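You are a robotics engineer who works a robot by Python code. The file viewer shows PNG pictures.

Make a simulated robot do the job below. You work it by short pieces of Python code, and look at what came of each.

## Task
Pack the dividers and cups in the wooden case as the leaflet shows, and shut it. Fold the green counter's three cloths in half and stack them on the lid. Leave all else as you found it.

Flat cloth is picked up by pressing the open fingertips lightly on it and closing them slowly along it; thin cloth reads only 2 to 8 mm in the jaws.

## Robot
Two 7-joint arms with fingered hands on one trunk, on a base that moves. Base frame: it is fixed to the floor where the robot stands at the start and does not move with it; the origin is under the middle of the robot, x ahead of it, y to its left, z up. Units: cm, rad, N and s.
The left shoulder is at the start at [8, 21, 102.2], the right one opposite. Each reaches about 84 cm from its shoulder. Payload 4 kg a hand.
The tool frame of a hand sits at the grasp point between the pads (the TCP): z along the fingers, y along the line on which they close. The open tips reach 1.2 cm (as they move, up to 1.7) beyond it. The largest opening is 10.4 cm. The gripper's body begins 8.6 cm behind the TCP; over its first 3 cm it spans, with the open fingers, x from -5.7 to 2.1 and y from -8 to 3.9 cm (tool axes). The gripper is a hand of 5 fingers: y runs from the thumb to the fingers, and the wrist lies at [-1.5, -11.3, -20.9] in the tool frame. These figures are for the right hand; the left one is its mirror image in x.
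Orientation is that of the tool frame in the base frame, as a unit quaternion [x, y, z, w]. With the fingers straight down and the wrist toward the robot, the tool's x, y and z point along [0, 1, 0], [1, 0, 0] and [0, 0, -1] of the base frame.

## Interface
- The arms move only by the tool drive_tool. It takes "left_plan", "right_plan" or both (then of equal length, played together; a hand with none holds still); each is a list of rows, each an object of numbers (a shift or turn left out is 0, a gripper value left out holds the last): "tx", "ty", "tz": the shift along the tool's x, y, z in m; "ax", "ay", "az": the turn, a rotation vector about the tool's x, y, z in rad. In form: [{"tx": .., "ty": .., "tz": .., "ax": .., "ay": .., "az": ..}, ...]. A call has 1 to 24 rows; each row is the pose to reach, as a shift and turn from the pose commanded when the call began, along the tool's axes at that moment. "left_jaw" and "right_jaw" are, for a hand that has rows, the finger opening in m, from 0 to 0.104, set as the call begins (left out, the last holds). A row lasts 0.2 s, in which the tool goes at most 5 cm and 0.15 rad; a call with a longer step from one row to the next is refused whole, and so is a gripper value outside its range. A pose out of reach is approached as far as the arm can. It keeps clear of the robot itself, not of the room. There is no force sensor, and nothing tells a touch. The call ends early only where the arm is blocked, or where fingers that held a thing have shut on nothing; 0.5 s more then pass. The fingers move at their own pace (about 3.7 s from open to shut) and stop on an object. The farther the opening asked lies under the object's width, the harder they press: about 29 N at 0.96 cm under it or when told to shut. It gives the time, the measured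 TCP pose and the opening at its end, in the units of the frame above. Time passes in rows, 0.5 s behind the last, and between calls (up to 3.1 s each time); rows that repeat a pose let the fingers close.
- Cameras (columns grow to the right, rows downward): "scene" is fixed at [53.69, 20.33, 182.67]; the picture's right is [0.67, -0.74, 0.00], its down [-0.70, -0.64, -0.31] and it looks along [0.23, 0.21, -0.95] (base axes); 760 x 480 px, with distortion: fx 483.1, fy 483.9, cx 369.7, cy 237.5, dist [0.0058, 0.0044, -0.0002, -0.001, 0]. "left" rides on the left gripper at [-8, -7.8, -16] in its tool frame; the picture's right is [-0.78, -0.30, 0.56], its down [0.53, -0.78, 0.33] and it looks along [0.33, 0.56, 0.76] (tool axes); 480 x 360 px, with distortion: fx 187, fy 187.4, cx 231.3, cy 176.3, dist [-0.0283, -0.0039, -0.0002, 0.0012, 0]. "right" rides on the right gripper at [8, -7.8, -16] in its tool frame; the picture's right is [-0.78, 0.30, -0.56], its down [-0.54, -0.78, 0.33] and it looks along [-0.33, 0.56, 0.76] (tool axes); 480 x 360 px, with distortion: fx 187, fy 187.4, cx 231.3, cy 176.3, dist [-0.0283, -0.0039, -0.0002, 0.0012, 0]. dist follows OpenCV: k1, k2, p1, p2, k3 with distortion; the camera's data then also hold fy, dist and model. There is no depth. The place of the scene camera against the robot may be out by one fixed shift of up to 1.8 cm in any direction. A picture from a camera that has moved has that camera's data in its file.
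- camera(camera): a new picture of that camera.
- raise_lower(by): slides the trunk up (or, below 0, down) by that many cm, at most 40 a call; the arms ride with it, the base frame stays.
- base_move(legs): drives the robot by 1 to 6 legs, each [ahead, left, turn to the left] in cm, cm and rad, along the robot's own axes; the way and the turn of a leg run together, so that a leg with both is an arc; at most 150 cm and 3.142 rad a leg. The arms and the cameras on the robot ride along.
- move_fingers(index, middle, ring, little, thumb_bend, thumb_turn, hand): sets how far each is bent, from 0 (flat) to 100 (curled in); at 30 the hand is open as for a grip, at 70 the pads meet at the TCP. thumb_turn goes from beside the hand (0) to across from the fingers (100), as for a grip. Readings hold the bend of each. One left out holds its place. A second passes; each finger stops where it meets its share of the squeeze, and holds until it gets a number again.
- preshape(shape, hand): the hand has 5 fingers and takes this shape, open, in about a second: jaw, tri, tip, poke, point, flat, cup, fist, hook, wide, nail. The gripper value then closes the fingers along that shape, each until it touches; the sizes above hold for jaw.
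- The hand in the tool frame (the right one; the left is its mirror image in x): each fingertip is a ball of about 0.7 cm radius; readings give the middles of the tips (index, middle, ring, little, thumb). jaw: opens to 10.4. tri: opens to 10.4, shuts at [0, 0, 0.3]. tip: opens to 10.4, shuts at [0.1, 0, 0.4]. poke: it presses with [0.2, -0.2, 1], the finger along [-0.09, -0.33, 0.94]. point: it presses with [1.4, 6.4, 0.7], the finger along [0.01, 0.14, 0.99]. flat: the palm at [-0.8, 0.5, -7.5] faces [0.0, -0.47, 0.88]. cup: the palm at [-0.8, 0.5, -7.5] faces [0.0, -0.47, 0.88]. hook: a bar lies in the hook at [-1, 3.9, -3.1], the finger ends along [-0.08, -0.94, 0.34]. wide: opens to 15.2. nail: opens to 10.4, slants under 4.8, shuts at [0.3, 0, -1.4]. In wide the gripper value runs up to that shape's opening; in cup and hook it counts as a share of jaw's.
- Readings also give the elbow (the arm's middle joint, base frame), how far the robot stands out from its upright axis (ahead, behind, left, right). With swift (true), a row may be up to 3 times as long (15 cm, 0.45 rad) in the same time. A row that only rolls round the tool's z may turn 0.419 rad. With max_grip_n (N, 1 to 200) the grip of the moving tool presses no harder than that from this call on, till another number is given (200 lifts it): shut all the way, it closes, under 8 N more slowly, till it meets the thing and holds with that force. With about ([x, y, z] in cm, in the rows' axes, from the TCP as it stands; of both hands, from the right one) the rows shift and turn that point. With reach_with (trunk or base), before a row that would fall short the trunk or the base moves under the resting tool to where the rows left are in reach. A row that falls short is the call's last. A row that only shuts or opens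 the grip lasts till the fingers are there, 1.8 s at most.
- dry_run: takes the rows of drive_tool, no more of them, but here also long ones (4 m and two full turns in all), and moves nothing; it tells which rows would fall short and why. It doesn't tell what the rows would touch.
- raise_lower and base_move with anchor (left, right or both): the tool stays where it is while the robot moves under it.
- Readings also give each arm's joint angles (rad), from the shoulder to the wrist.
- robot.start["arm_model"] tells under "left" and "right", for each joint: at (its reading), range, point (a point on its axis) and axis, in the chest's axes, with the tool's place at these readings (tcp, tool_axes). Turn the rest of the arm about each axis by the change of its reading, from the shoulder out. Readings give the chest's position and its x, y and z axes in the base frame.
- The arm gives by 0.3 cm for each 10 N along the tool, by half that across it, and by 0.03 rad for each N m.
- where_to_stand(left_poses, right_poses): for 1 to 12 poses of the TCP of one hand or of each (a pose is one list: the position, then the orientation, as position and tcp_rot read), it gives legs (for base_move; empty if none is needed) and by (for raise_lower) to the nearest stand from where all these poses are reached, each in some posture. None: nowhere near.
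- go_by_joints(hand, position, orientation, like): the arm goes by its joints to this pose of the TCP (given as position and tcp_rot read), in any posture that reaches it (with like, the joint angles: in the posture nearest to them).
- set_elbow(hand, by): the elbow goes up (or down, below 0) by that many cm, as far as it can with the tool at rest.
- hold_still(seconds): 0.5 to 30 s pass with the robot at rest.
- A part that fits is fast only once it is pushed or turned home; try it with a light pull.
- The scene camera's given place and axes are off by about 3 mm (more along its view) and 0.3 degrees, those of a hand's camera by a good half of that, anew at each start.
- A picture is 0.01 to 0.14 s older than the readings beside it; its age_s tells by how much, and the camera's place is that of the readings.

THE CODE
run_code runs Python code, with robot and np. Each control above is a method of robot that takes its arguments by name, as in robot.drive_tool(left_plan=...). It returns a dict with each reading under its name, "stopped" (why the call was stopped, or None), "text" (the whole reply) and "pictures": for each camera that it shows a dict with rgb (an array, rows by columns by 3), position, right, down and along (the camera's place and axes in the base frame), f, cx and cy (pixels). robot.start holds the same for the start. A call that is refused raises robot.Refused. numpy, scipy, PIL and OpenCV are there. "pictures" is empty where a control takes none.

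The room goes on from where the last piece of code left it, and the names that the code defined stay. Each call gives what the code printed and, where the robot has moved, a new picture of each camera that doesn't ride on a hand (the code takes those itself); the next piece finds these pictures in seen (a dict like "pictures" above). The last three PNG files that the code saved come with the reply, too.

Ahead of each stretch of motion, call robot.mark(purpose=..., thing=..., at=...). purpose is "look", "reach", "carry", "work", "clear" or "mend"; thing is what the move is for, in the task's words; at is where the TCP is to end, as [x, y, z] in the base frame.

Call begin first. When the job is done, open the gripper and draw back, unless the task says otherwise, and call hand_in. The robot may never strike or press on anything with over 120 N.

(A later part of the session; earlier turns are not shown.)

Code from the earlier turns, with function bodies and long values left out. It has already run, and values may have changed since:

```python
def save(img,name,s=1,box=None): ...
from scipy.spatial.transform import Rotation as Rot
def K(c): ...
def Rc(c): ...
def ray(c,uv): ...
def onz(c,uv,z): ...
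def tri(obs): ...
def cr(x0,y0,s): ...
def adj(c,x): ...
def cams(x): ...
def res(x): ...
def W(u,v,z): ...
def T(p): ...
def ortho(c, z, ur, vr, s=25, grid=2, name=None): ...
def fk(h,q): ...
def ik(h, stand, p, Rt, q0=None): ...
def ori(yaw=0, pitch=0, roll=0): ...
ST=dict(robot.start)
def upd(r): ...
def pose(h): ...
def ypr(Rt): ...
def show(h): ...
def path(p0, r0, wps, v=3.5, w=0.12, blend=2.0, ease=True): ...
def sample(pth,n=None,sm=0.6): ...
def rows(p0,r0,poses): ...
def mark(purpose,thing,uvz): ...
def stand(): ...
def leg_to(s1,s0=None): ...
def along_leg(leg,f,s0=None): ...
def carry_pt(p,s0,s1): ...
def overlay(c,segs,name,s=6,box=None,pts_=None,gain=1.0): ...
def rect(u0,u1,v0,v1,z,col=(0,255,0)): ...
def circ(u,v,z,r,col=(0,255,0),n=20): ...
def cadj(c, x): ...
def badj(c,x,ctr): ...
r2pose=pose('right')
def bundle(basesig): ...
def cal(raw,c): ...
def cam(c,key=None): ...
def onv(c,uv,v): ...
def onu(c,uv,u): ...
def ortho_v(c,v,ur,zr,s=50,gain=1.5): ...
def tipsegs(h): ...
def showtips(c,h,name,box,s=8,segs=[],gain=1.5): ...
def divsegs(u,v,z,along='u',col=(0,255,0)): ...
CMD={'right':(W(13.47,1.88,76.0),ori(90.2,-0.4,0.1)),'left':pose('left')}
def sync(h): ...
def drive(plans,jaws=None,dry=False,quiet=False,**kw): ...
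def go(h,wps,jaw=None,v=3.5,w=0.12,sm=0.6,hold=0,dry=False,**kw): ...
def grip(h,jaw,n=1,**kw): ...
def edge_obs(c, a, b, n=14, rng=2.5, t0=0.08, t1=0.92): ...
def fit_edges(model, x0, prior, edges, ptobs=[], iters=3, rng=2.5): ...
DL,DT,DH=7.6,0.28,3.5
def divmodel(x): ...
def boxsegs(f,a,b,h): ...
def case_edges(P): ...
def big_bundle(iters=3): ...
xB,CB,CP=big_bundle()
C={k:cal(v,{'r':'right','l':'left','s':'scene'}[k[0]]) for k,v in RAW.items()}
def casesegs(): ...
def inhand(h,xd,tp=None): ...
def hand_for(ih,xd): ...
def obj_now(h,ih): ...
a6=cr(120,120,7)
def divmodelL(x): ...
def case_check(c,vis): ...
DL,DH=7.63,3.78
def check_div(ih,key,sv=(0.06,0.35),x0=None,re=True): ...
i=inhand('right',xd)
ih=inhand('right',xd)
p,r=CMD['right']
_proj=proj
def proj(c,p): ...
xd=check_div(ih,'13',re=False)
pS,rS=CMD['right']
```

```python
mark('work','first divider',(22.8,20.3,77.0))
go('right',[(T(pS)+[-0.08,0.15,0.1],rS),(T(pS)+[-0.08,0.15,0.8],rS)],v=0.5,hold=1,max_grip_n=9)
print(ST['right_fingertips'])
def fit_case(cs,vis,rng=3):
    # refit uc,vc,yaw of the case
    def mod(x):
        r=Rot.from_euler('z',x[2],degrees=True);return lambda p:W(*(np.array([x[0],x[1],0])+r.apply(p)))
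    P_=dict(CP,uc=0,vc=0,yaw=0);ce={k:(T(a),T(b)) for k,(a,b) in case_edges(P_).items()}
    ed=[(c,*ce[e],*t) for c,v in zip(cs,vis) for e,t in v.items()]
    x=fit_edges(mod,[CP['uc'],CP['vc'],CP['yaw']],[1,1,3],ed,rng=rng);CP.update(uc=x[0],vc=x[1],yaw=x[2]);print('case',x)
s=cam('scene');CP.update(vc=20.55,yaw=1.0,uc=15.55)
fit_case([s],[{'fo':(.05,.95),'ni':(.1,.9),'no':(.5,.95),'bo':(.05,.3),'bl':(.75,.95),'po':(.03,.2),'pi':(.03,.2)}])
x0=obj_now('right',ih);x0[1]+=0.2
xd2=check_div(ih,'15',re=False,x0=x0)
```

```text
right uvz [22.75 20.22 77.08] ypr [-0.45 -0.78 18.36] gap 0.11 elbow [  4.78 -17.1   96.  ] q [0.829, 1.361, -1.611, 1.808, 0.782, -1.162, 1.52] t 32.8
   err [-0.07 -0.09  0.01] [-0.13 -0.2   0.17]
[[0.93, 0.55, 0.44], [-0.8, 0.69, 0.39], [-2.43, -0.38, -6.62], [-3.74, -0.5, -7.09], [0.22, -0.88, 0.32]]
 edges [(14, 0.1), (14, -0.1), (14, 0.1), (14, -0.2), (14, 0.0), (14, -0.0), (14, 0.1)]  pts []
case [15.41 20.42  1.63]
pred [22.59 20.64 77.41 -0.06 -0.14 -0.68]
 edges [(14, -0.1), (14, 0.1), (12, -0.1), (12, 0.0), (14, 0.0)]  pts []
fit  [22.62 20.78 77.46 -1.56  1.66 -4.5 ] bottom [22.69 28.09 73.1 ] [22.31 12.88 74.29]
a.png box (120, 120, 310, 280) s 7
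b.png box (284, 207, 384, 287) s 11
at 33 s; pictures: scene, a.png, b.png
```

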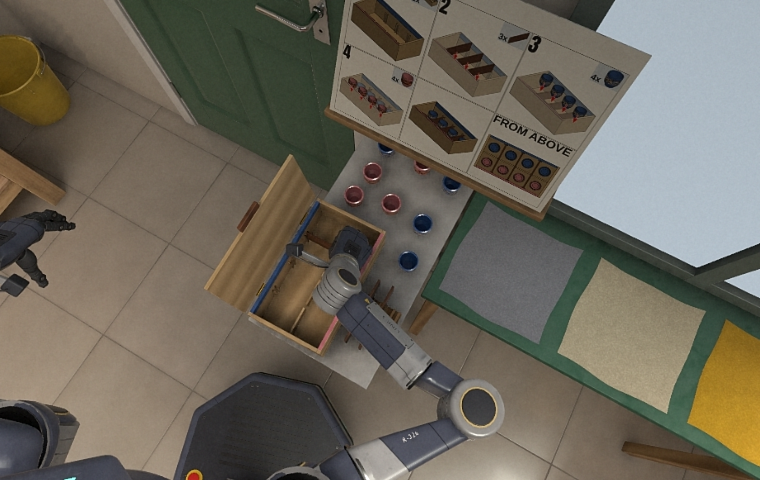

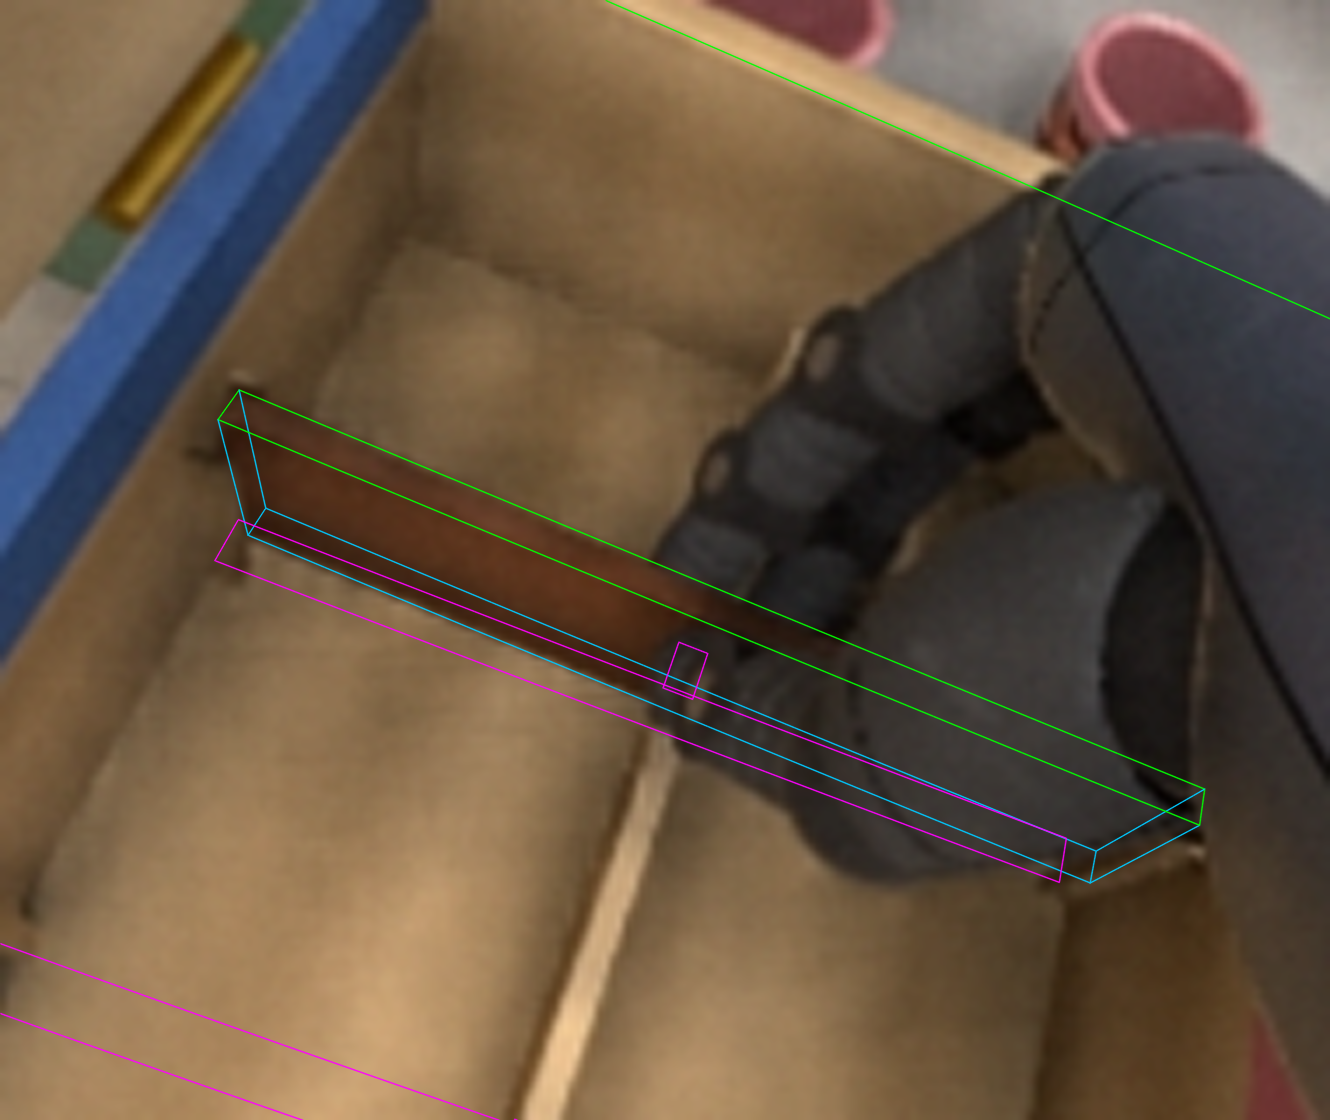

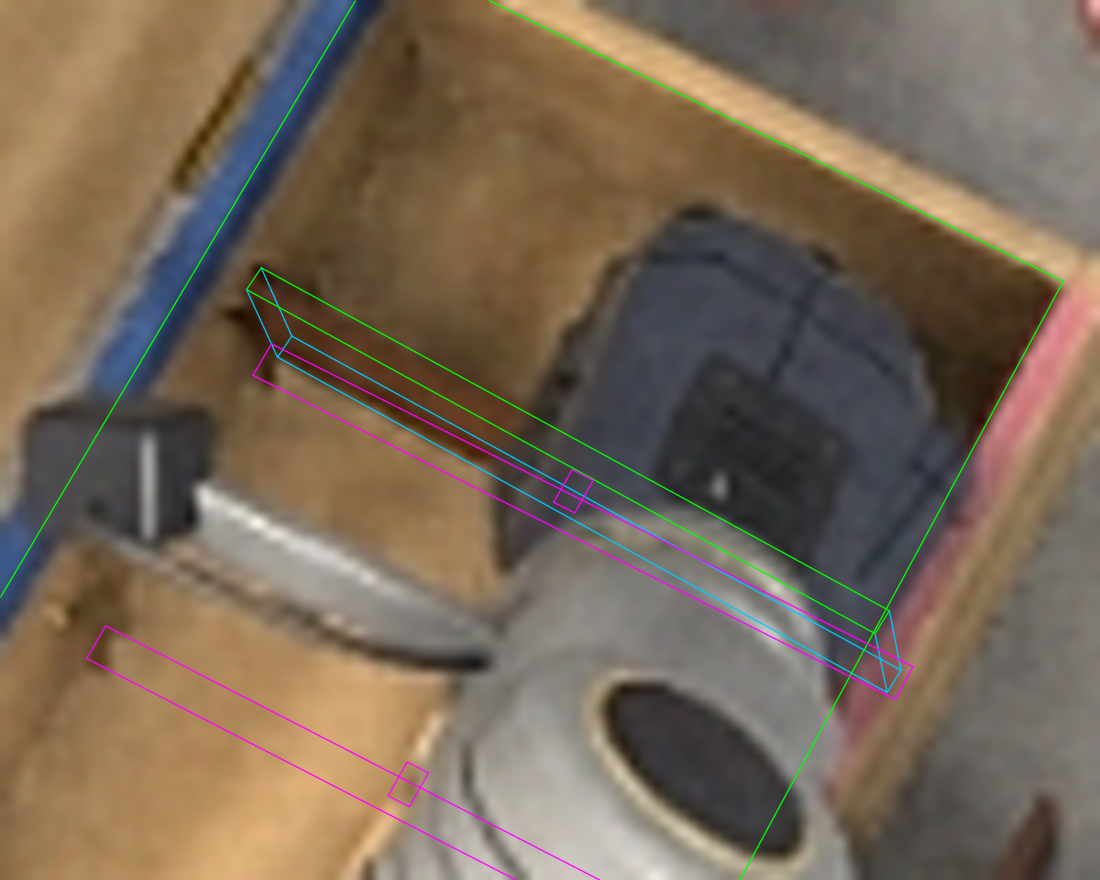

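```python
mark('carry','first divider',(22.8,20.3,76.35))
go('right',[(T(pS)+[-0.12,0.2,0.1],rS)],v=0.5)
mark('clear','first divider',(22.8,20.3,76.35))
grip('right',2.0)
p=T(CMD['right'][0])
mark('reach','second divider',(13.5,5.25,76.25))
go('right',[(p+[0,0,3],rS,1.5),(p+[-1,-0.5,8.5],ori(5,0,14)),((14.5,7.5,85.5),ori(75,0,2)),((13.5,5.27,82),ori(90)),((13.5,5.27,78),ori(90),2.5),((13.5,5.27,76.2),ori(90),1.0)],hold=1)
C['r16']=cam('right','r16');C['s16']=cam('scene','s16')
fit_case([C['s16']],[{'fo':(.05,.95),'ni':(.1,.9),'no':(.5,.95),'bo':(.05,.95),'bl':(.05,.95),'po':(.03,.3),'pi':(.03,.3)}])
def divsegs(u,v,z): return boxsegs(divmodel(np.array([u,v,z,90,0,0])),DT,DL,DH)
showtips(C['r16'],'right','a.png',(100,30,340,270),5,casesegs()+divsegs(13.5,5.25,76.47)+divsegs(13.5,8.57,76.47))
def on_tool_x(c,tp,uv,xv):
    p,r=tp;o=r.inv().apply(c['position']-p);d=r.inv().apply(ray(c,uv));return o+d*(xv-o[0])/d[0]
b8=cr(200,130,8)
for n,q in dict(DIP=(211,393),PIP=(332,270),DIPout=(186,385),PIPout=(322,228),MCPout=(545,125),knuckle=(620,85),thumbIP=(152,808)).items():
    print(n,[on_tool_x(C['r2'],r2pose,b8(*q),xv) for xv in(0.8,1.5)])
```

```text
right uvz [22.7  20.26 76.4 ] ypr [-0.46 -0.71 18.27] gap 0.13 elbow [  4.69 -17.07  95.5 ] q [0.829, 1.346, -1.625, 1.805, 0.761, -1.154, 1.524] t 33.9
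   err [-0.08 -0.1   0.03] [-0.2  -0.28  0.16]
right uvz [22.69 20.26 76.41] ypr [-0.45 -0.78 18.36] gap 2.23 elbow [  4.69 -17.07  95.5 ] q [0.829, 1.346, -1.623, 1.805, 0.761, -1.154, 1.524] t 35.4
   err [-0.09 -0.1   0.04] [-0.13 -0.2   0.17]
right uvz [13.43  5.22 76.52] ypr [90.06  0.41 -0.4 ] gap 2.11 elbow [ -7.36 -26.11  92.1 ] q [1.351, 1.237, -1.47, 1.761, 1.772, -1.318, -0.934] t 40.3
   err [-0.07 -0.05  0.32] [-0.41 -0.4  -0.06]
 edges [(14, 0.0), (14, -0.0), (14, 0.0), (13, -0.3), (14, 0.2), (14, -0.0), (14, 0.1)]  pts []
case [15.41 20.4   1.47]
a.png box (100, 30, 340, 270) s 5
DIP [array([0.8 , 3.94, 1.22]), array([ 1.5 ,  2.77, -0.48])]
PIP [array([ 0.8 ,  5.13, -1.23]), array([ 1.5 ,  3.85, -2.7 ])]
DIPout [array([0.8 , 4.54, 2.29]), array([1.5 , 3.31, 0.48])]
PIPout [array([ 0.8 ,  6.4 , -0.42]), array([ 1.5 ,  4.99, -1.96])]
MCPout [array([ 0.8 ,  5.32, -5.4 ]), array([ 1.5 ,  4.02, -6.45])]
knuckle [array([ 0.8 ,  5.16, -6.64]), array([ 1.5 ,  3.87, -7.57])]
thumbIP [array([ 0.8 , -2.93, -1.6 ]), array([ 1.5 , -3.42, -3.03])]
at 40 s; pictures: scene, a.png
```

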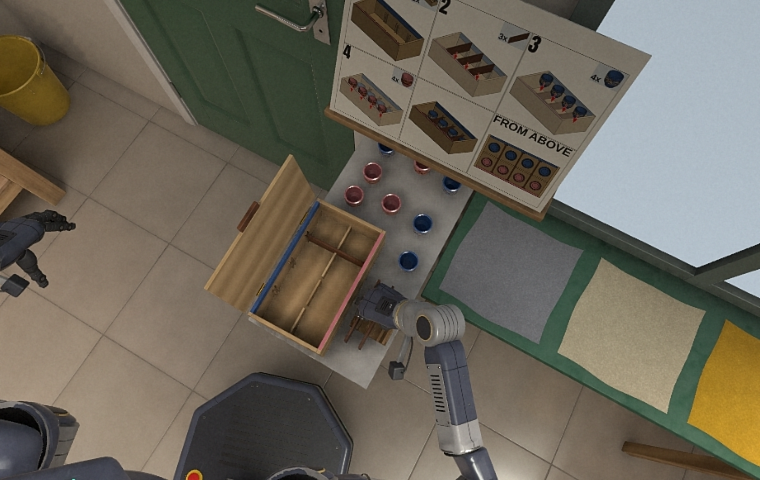

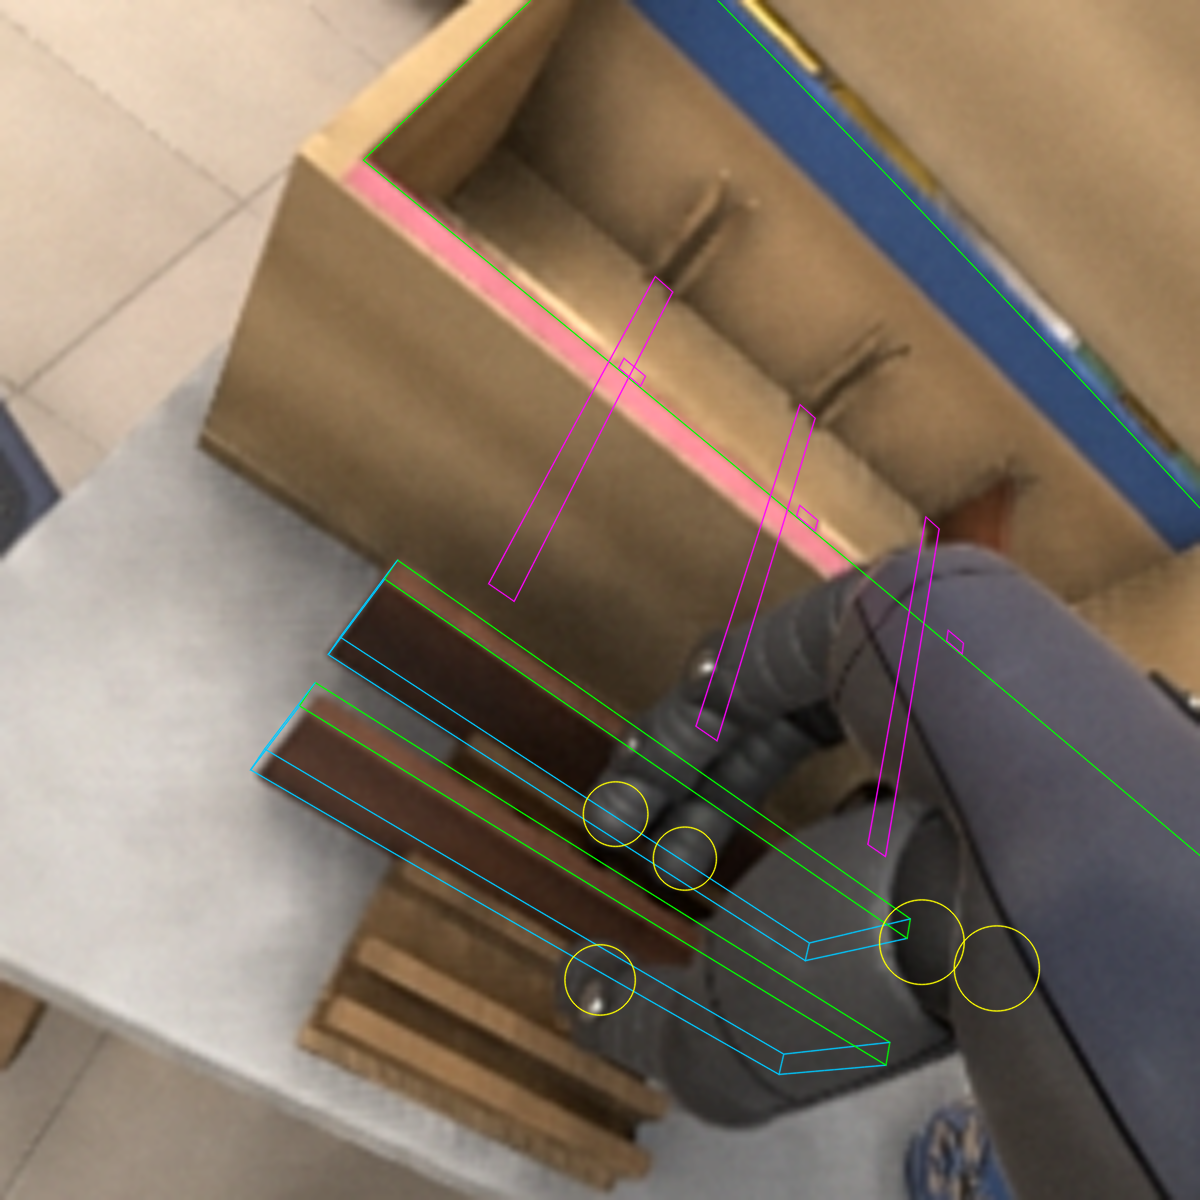

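```python
grip('right',0,n=1,max_grip_n=9)
print(ST['right_fingertips'])
def slot(i,z=76.6,dyaw=0):
    a=np.radians(CP['yaw']);d=7.09*(i-1)
    return np.array([CP['uc']+d*np.cos(a),CP['vc']+d*np.sin(a),z,CP['yaw']+dyaw,0,0])
ih=inhand('right',np.array([13.65,5.25,76.47,90,0,0]));print(ih[0])
w2=hand_for(ih,slot(0,86,20));print(np.array(w2[0]),ypr(w2[1]))
wp=[((13.5,5.27,79),ori(90),1.2),((13.2,5.8,85.5),ori(85)),((10,14,86.3),ori(45)),w2]
mark('carry','second divider',slot(0,76.3)[:3])
go('right',wp,hold=1)
print(ST['right_fingertips'])
xd=check_div(ih,'17',sv=(0.82,0.97),re=True)
```

```text
right uvz [13.42  5.15 76.22] ypr [90.06 -0.14 -0.21] gap 0.08 elbow [ -7.26 -26.14  92.1 ] q [1.351, 1.237, -1.475, 1.763, 1.763, -1.318, -0.93] t 42.0
   err [-0.08 -0.12  0.02] [ 0.14 -0.21 -0.06]
[[0.88, 0.77, 0.39], [-0.89, 0.61, 0.41], [-2.39, -0.71, -6.03], [-3.54, -0.85, -6.57], [0.09, -0.9, 0.34]]
[-0.23  0.1  -0.25]
[ 8.15 20.39 85.75] [21.53 -0.14 -0.21]
right uvz [ 8.11 20.36 85.77] ypr [21.48  0.26 -0.51] gap 0.08 elbow [  6.57 -13.93 108.5 ] q [0.703, 1.791, -1.463, 2.203, 1.161, -1.457, 1.48] t 45.4
   err [-0.03 -0.03  0.02] [-0.41 -0.29  0.05]
[[0.88, 0.77, 0.39], [-0.89, 0.61, 0.41], [-2.5, -0.39, -6.6], [-3.63, -0.5, -7.13], [0.09, -0.9, 0.34]]
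pred [ 8.29 20.18 86.02 21.42 -0.41 -0.29]
 edges [(11, -0.2), (11, 0.1), (14, -0.1), (14, 0.0), (8, 0.0), (2, -0.9), (7, 0.7)]  pts []
fit  [ 8.27 20.31 85.66 20.31 -1.05 -1.59] bottom [ 5.73 27.39 81.67] [11.01 13.08 82.09]
a.png box (120, 120, 310, 280) s 7
b.png box (247, 256, 347, 336) s 11
at 45 s; pictures: scene, a.png, b.png
```

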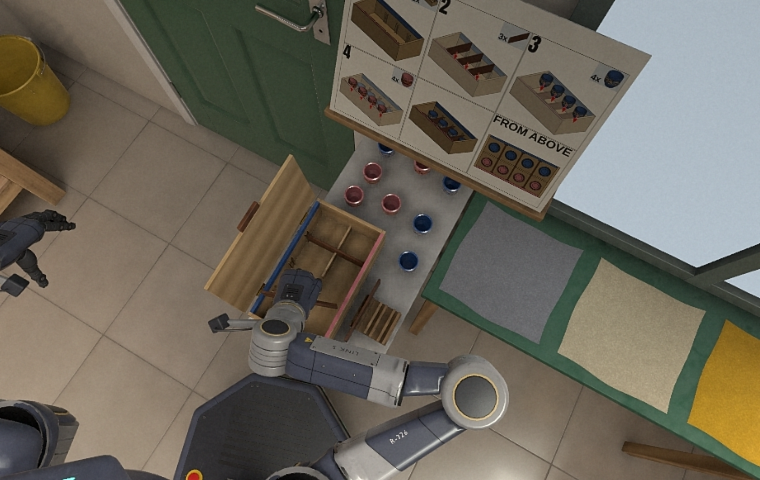

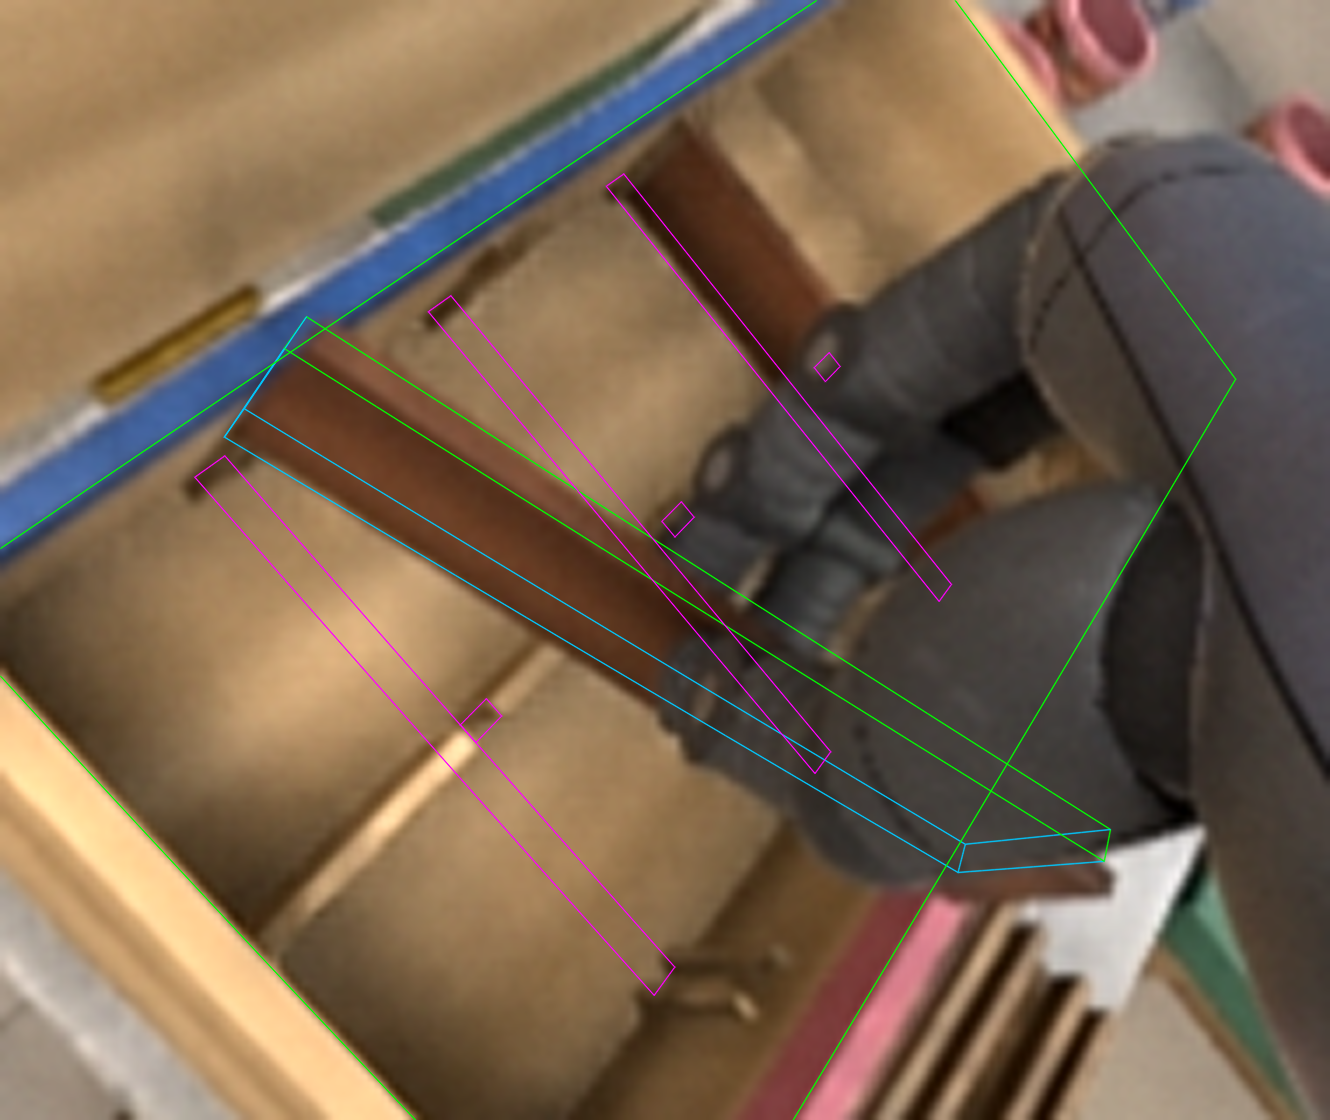

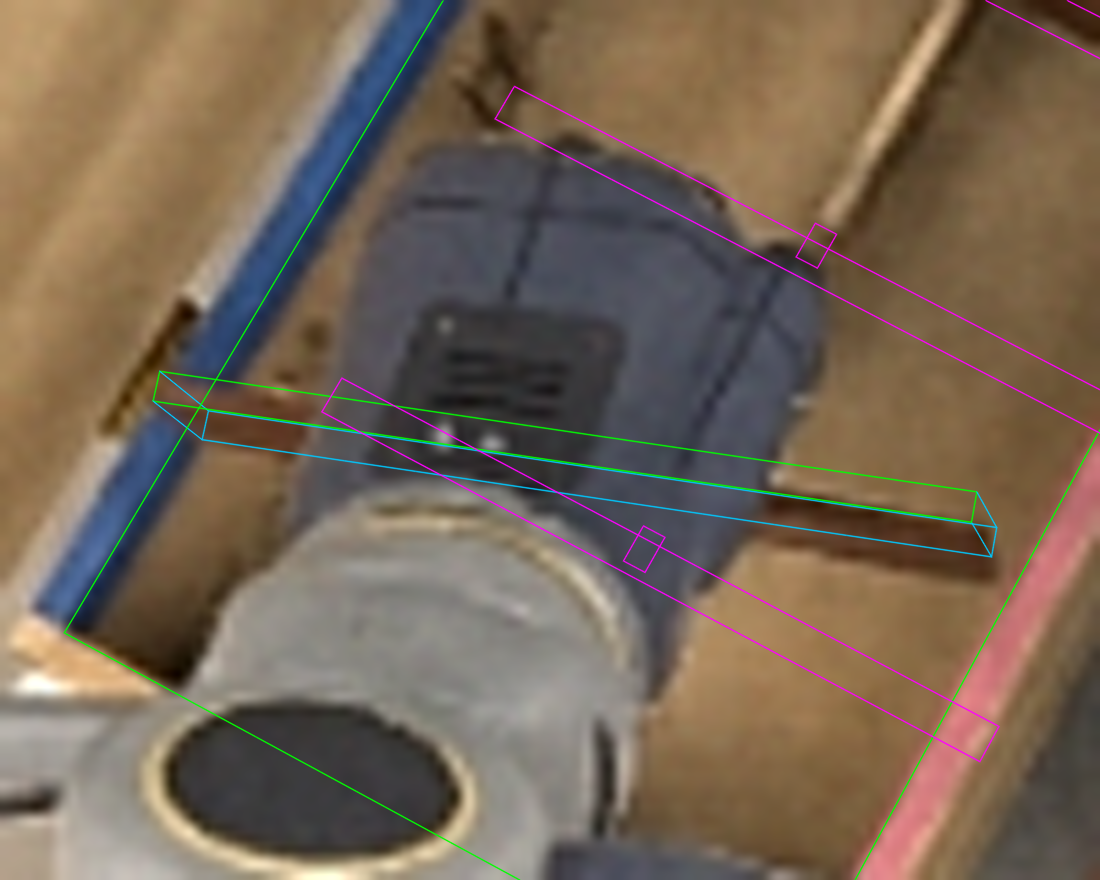

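```python
def div_fit(c,s,x0,svs,re=True,po=[]):
    ed=[(c,(-DT,DL,-DH),(-DT,-DL,-DH),0.03,0.42),(c,(DT,DL,0),(DT,-DL,0),0.06,0.38),(c,(-DT,DL,0),(-DT,DL,-DH),0.1,0.9)]
    if re: ed+=[(c,(-DT,-DL,0),(-DT,-DL,-DH),0.1,0.9)]
    for sv in svs: ed+=[(s,(DT,DL,0),(DT,-DL,0),*sv),(s,(-DT,DL,-DH),(-DT,-DL,-DH),*sv)]
    x=fit_edges(divmodel,x0,[.25,.25,.25,3,3,3],ed,po,rng=2.5);print('fit ',x,'bottom',T(divmodel(x)((0,DL,-DH))),T(divmodel(x)((0,-DL,-DH))))
    sg=boxsegs(divmodel(x),DT,DL,DH)+casesegs()
    overlay(c,sg,'a.png',6,(120,120,310,280),gain=1.6)
    q=[int(k) for k in proj(s,W(*x[:3]))];overlay(s,sg,'b.png',9,(q[0]-50,q[1]-40,q[0]+50,q[1]+40),gain=1.6)
    return x
x0=obj_now('right',ih);x0[3]=18.3
xd=div_fit(C['r17'],C['s17'],x0,[(0.8,0.96),(0.07,0.15)],po=[(C['r17'],(-DT,-DL,0),a6(1112,895))])
i=inhand('right',xd);print(i[0],i[1].as_euler('ZYX',degrees=True))
```

```text
edges [(14, -0.0), (13, 0.0), (12, -0.0), (13, 0.1), (14, -0.1), (14, 0.1), (14, -0.1), (12, -0.0)]  pts [[-0.0, 0.5]]
fit  [ 7.92 20.12 86.08 18.52 -1.06 -0.4 ] bottom [ 5.57 27.36 82.25] [10.41 12.89 82.36]
a.png box (120, 120, 310, 280) s 6
b.png box (247, 257, 347, 337) s 9
[-0.15 -0.27 -0.31] [  92.97    0.77 -179.91]
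at 45 s; pictures: a.png, b.png
```

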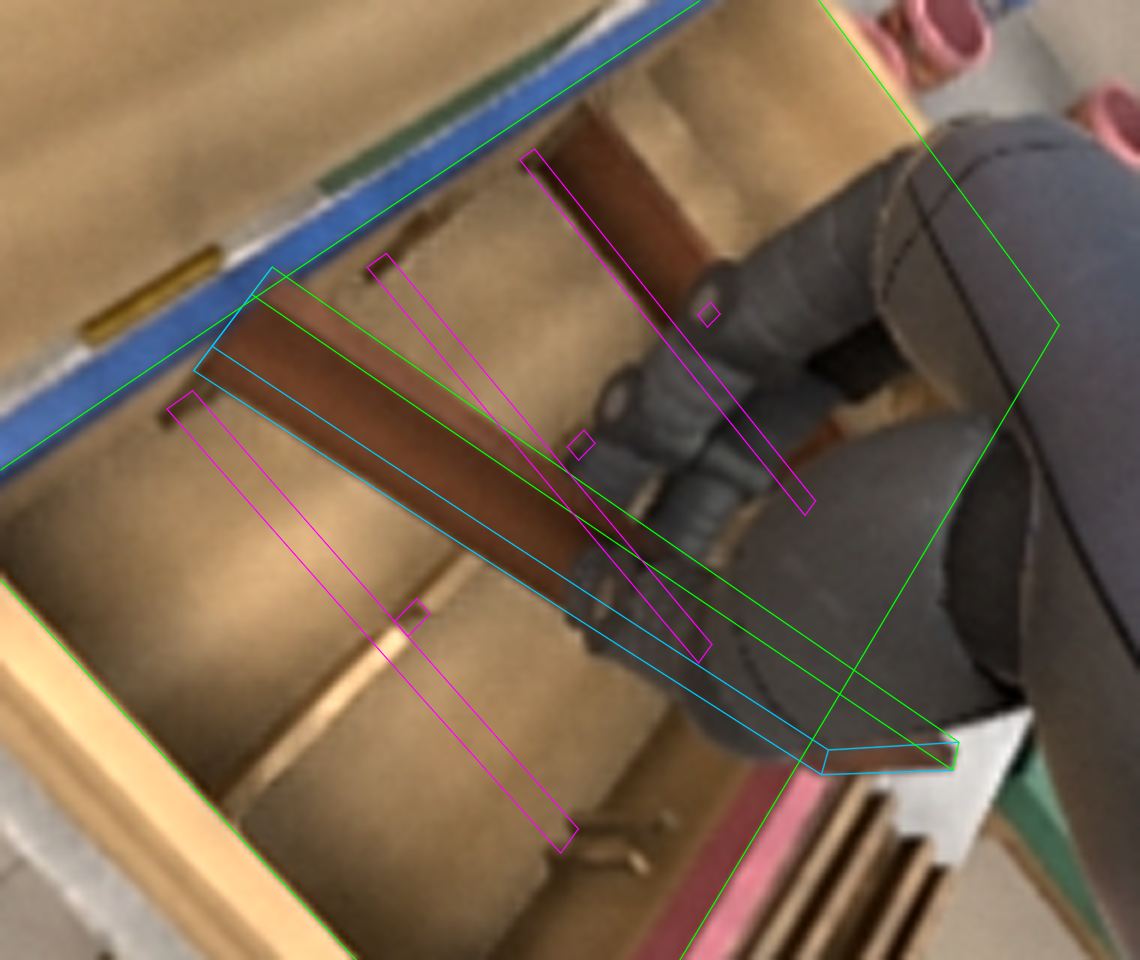

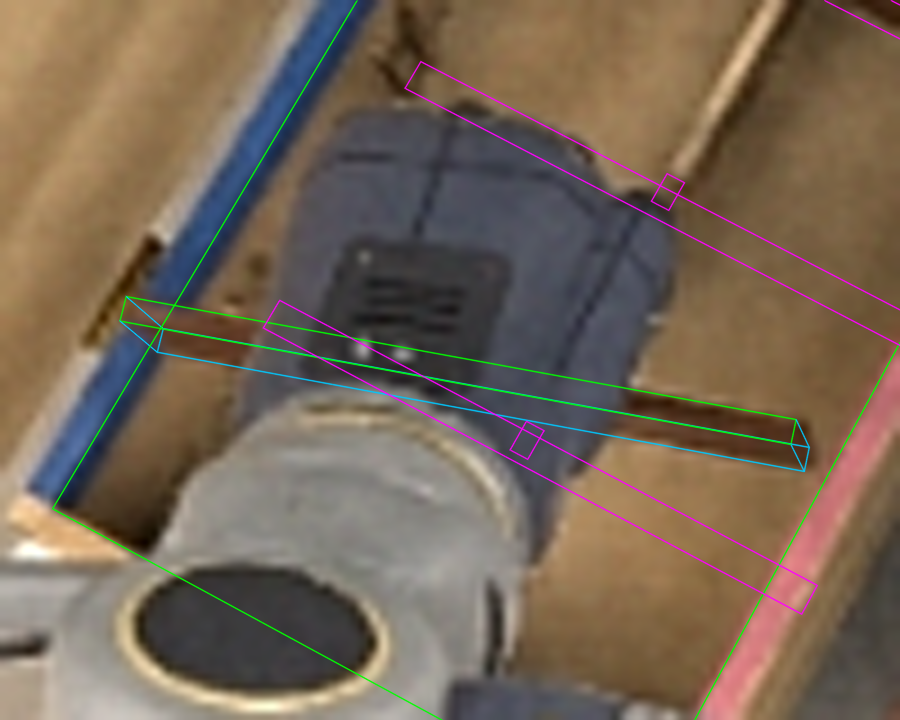

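```python
ih=i;off=np.array([0.05,0.06,0,0,0,0])
w1=hand_for(ih,slot(0,83.6,17)+off);w2=hand_for(ih,slot(0,81.75,0)+off);print(np.array(w2[0]),ypr(w2[1]))
go('right',[w1,w2],v=1.2,w=0.09,hold=1)
print(ST['right_fingertips'])
C['r18']=cam('right','r18');C['s18']=cam('scene','s18')
xd=div_fit(C['r18'],C['s18'],obj_now('right',ih),[(0.8,0.95)]);print(slot(0))
```

```text
[ 8.63 20.44 81.43] [ 4.44 -0.77 -0.05]
right uvz [ 8.56 20.44 81.43] ypr [ 4.17 -0.73  0.03] gap 0.06 elbow [  8.74  -9.61 106.4 ] q [0.543, 1.705, -1.628, 2.145, 1.04, -1.618, 1.843] t 47.3
   err [-0.06 -0.01 -0.  ] [-0.04  0.09  0.27]
[[0.8, 0.64, 0.43], [-0.89, 0.61, 0.41], [-2.5, -0.39, -6.6], [-3.63, -0.5, -7.13], [0.09, -0.9, 0.34]]
 edges [(14, 0.0), (12, -0.0), (14, 0.0), (7, 0.3), (14, 0.1), (14, 0.1)]  pts []
fit  [ 8.24 20.24 81.72  3.89 -0.42  2.42] bottom [ 7.74 28.   78.27] [ 8.78 12.79 77.62]
a.png box (120, 120, 310, 280) s 6
b.png box (250, 260, 350, 340) s 9
[ 8.32 20.21 76.6   1.47  0.    0.  ]
at 47 s; pictures: scene, a.png, b.png
```

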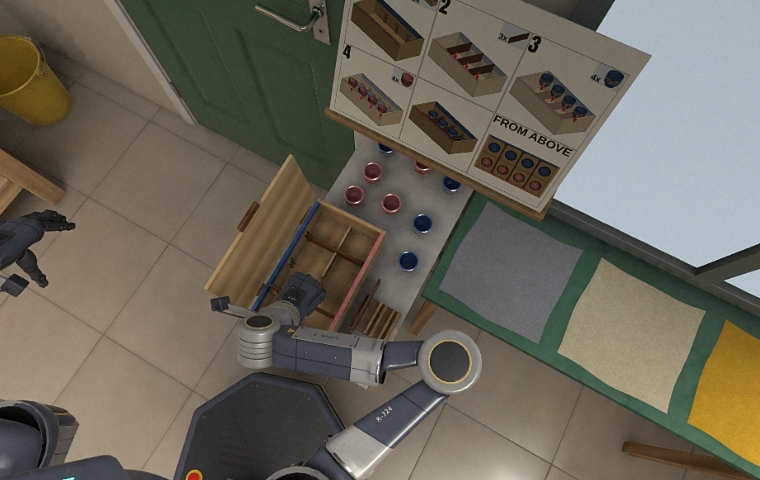

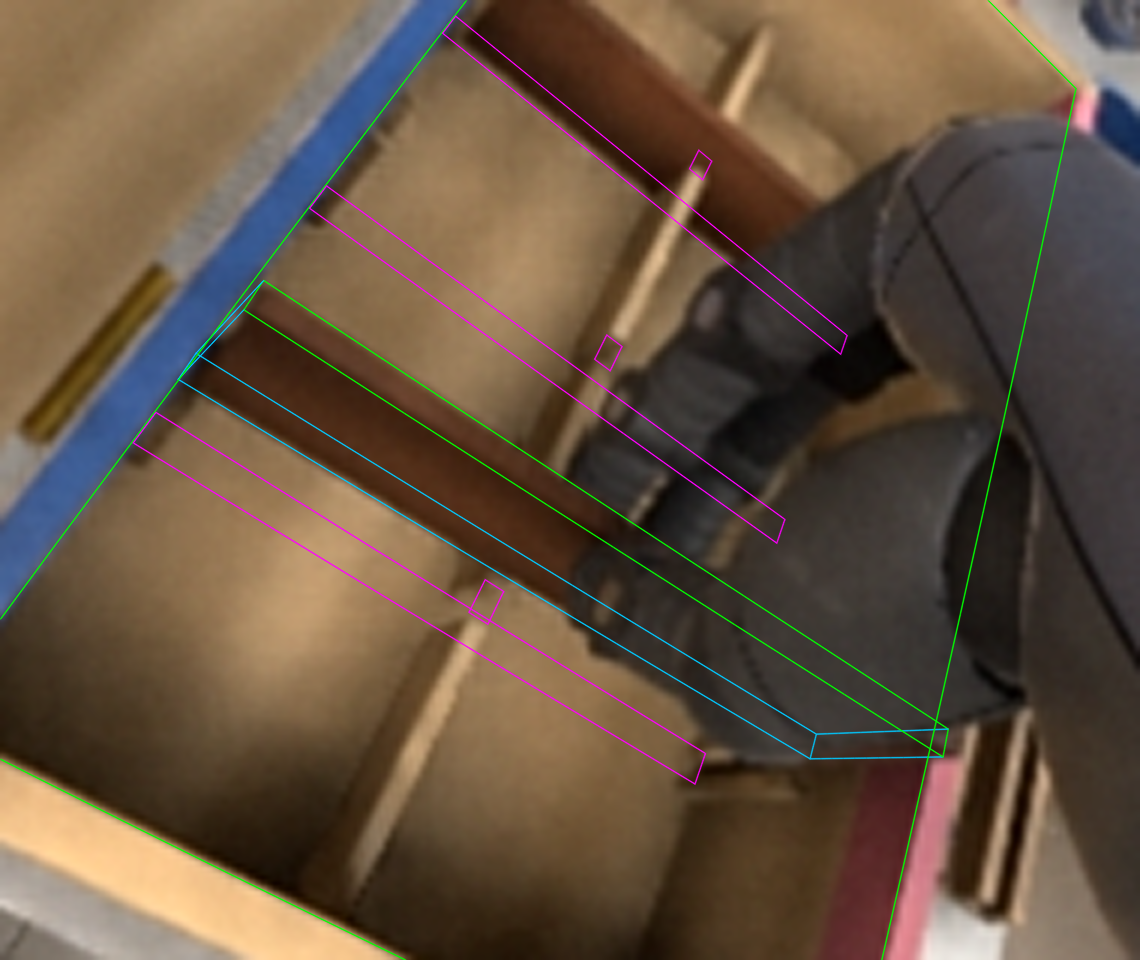

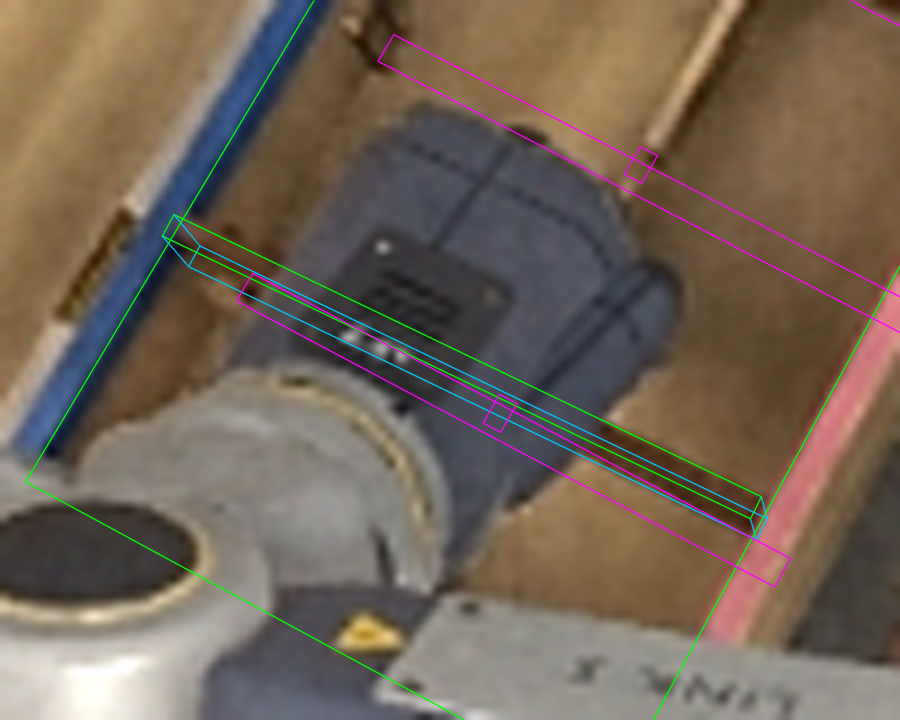

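```python
def div_fit(c,s,x0,svs,re=True,le=True,po=[],pri=[.25,.1,.15,3,3,1]):
    ed=[(c,(-DT,DL,-DH),(-DT,-DL,-DH),0.03,0.42),(c,(DT,DL,0),(DT,-DL,0),0.06,0.38)]
    if le: ed+=[(c,(-DT,DL,0),(-DT,DL,-DH),0.1,0.9)]
    if re: ed+=[(c,(-DT,-DL,0),(-DT,-DL,-DH),0.1,0.9)]
    for sv in svs: ed+=[(s,(DT,DL,0),(DT,-DL,0),*sv),(s,(-DT,DL,-DH),(-DT,-DL,-DH),*sv)]
    x=fit_edges(divmodel,x0,pri,ed,po,rng=2.5);print('fit ',x,'bottom',T(divmodel(x)((0,DL,-DH))),T(divmodel(x)((0,-DL,-DH))))
    sg=boxsegs(divmodel(x),DT,DL,DH)+casesegs()
    overlay(c,sg,'a.png',6,(120,120,310,280),gain=1.6)
    q=[int(k) for k in proj(s,W(*x[:3]))];overlay(s,sg,'b.png',9,(q[0]-50,q[1]-40,q[0]+50,q[1]+40),gain=1.6)
    return x
x0=obj_now('right',ih);x0[3]=3.5
xd=div_fit(C['r18'],C['s18'],x0,[(0.8,0.95)],le=False,pri=[.25,.05,.1,3,3,.5])
ih=inhand('right',xd)
def rel_to(h,ih,xt):
    # command so that the measured pose becomes the wanted one (keeps the present tracking offset)
    p,r=hand_for(ih,xt);pm,rm=pose(h);pc,rc=CMD[h]
    return tuple(np.array(p)+T(pc)-T(pm)),rc*rm.inv()*r
go('right',[rel_to('right',ih,slot(0,81.55))],v=1,w=0.03,hold=1)
print(ST['right_fingertips'])
C['r19']=cam('right','r19');C['s19']=cam('scene','s19')
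xd=div_fit(C['r19'],C['s19'],obj_now('right',ih),[(0.8,0.95)],le=False,pri=[.25,.05,.1,3,3,.5]);print(slot(0))
```

```text
edges [(14, -0.1), (13, 0.0), (6, -0.1), (14, -0.0), (14, 0.1)]  pts []
fit  [ 8.28 20.27 81.73  3.44 -0.22  0.24] bottom [ 7.84 27.91 77.98] [ 8.75 12.67 77.92]
a.png box (120, 120, 310, 280) s 6
b.png box (250, 259, 350, 339) s 9
right uvz [ 8.61 20.44 81.3 ] ypr [ 2.61 -0.85 -0.21] gap 0.06 elbow [  8.95  -9.15 106.2 ] q [0.527, 1.702, -1.632, 2.135, 1.044, -1.639, 1.869] t 48.2
   err [-0.06  0.06  0.05] [-0.15  0.08 -0.14]
[[0.8, 0.64, 0.43], [-0.89, 0.61, 0.41], [-2.5, -0.39, -6.6], [-3.63, -0.5, -7.13], [0.09, -0.9, 0.34]]
 edges [(14, -0.0), (12, 0.0), (4, 0.1), (14, 0.0), (14, 0.1)]  pts []
fit  [ 8.31 20.27 81.59  2.12  0.03 -0.  ] bottom [ 8.03 27.89 77.81] [ 8.59 12.64 77.81]
a.png box (120, 120, 310, 280) s 6
b.png box (250, 259, 350, 339) s 9
[ 8.32 20.21 76.6   1.47  0.    0.  ]
at 48 s; pictures: scene, a.png, b.png
```

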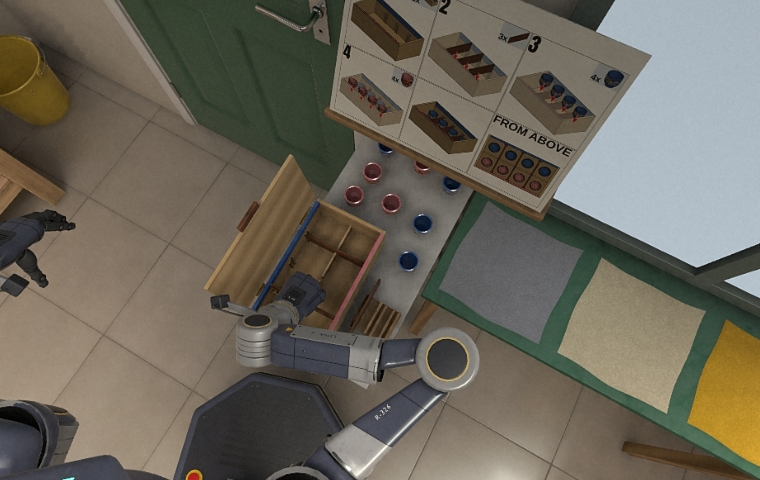

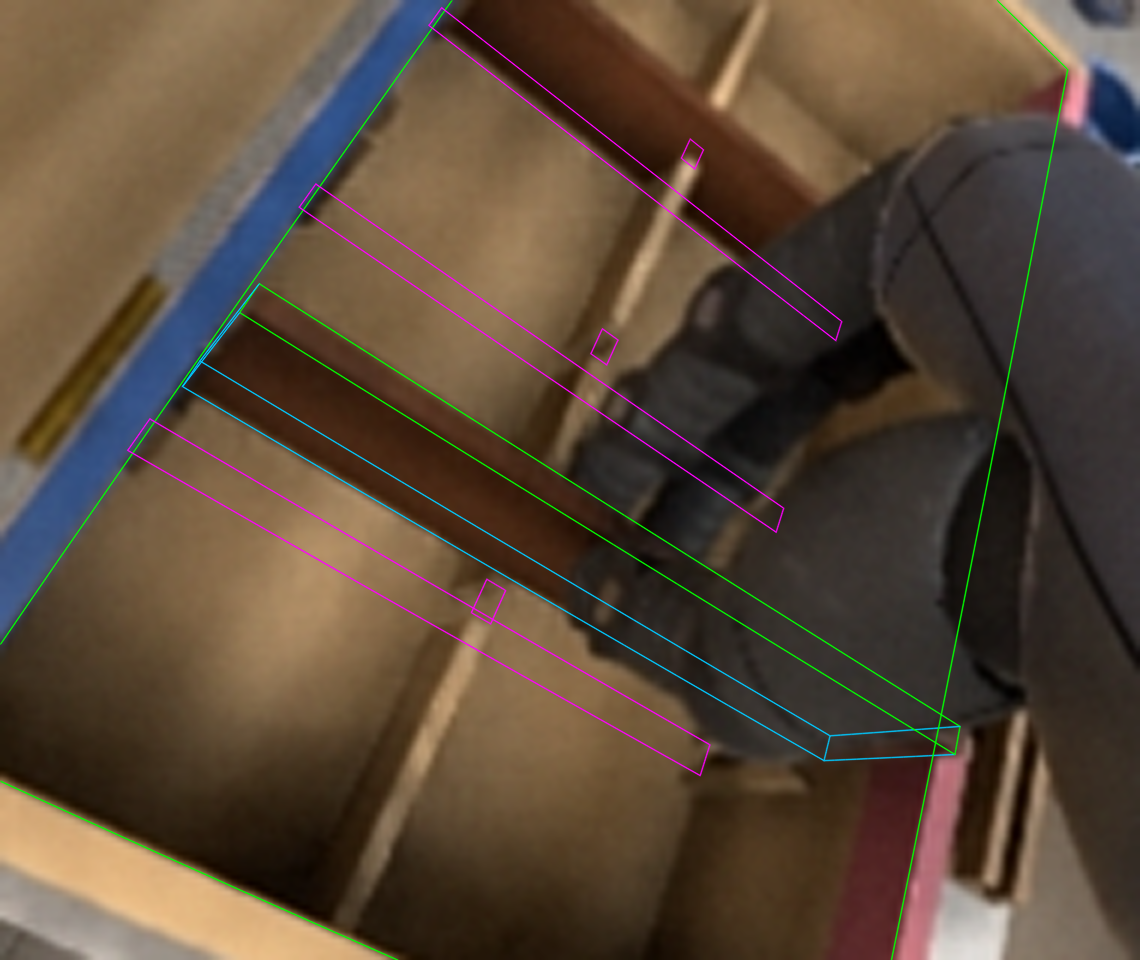

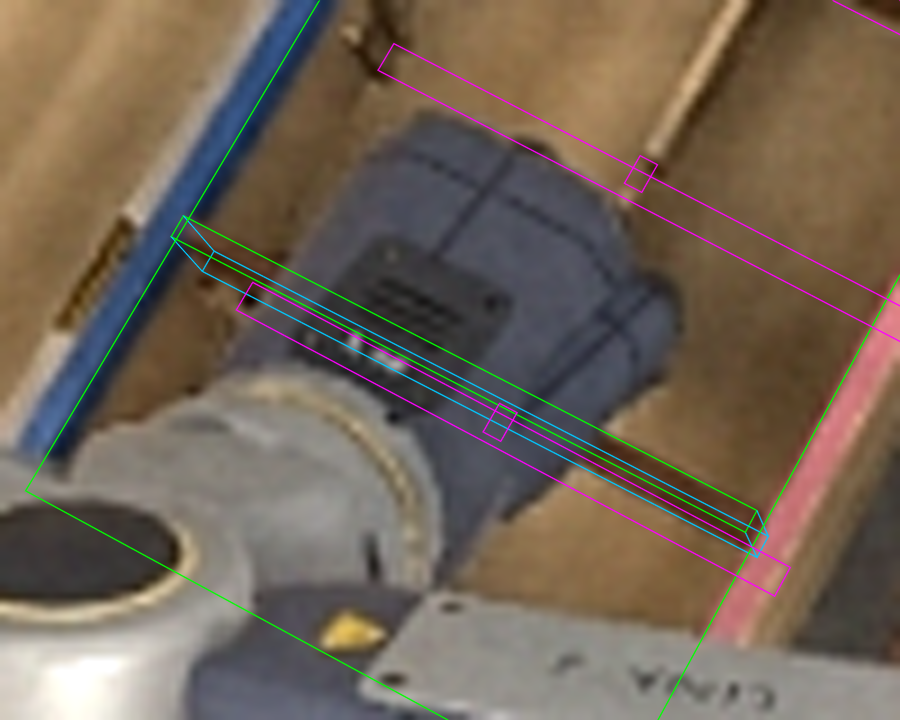

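```python
ih=inhand('right',xd)
w=rel_to('right',ih,slot(0,80.8));w2=rel_to('right',ih,slot(0,76.62))
go('right',[w+(0.5,),w2],v=0.8,hold=1)
print(ST['right_fingertips'])
C['r20']=cam('right','r20');C['s20']=cam('scene','s20')
xd=div_fit(C['r20'],C['s20'],obj_now('right',ih),[(0.8,0.9)],le=False,pri=[.25,.1,.3,3,3,2]);print(slot(0))
```

```text
right uvz [ 8.62 20.29 76.49] ypr [ 1.62 -0.69 -0.24] gap 0.06 elbow [  9.43  -8.44 103.8 ] q [0.501, 1.606, -1.801, 2.117, 0.883, -1.585, 1.953] t 50.3
   err [-0.06 -0.02  0.21] [-0.28  0.06  0.2 ]
[[0.82, 0.62, 0.47], [-0.89, 0.61, 0.41], [-2.5, -0.39, -6.6], [-3.63, -0.5, -7.13], [0.09, -0.9, 0.34]]
 edges [(13, -0.0), (14, 0.0), (11, 0.0), (14, -0.0), (14, 0.1)]  pts []
fit  [ 8.33 20.13 76.79  1.91  0.42  0.85] bottom [ 8.05 27.81 73.12] [ 8.55 12.56 72.9 ]
a.png box (120, 120, 310, 280) s 6
b.png box (254, 264, 354, 344) s 9
[ 8.32 20.21 76.6   1.47  0.    0.  ]
at 50 s; pictures: scene, a.png, b.png
```

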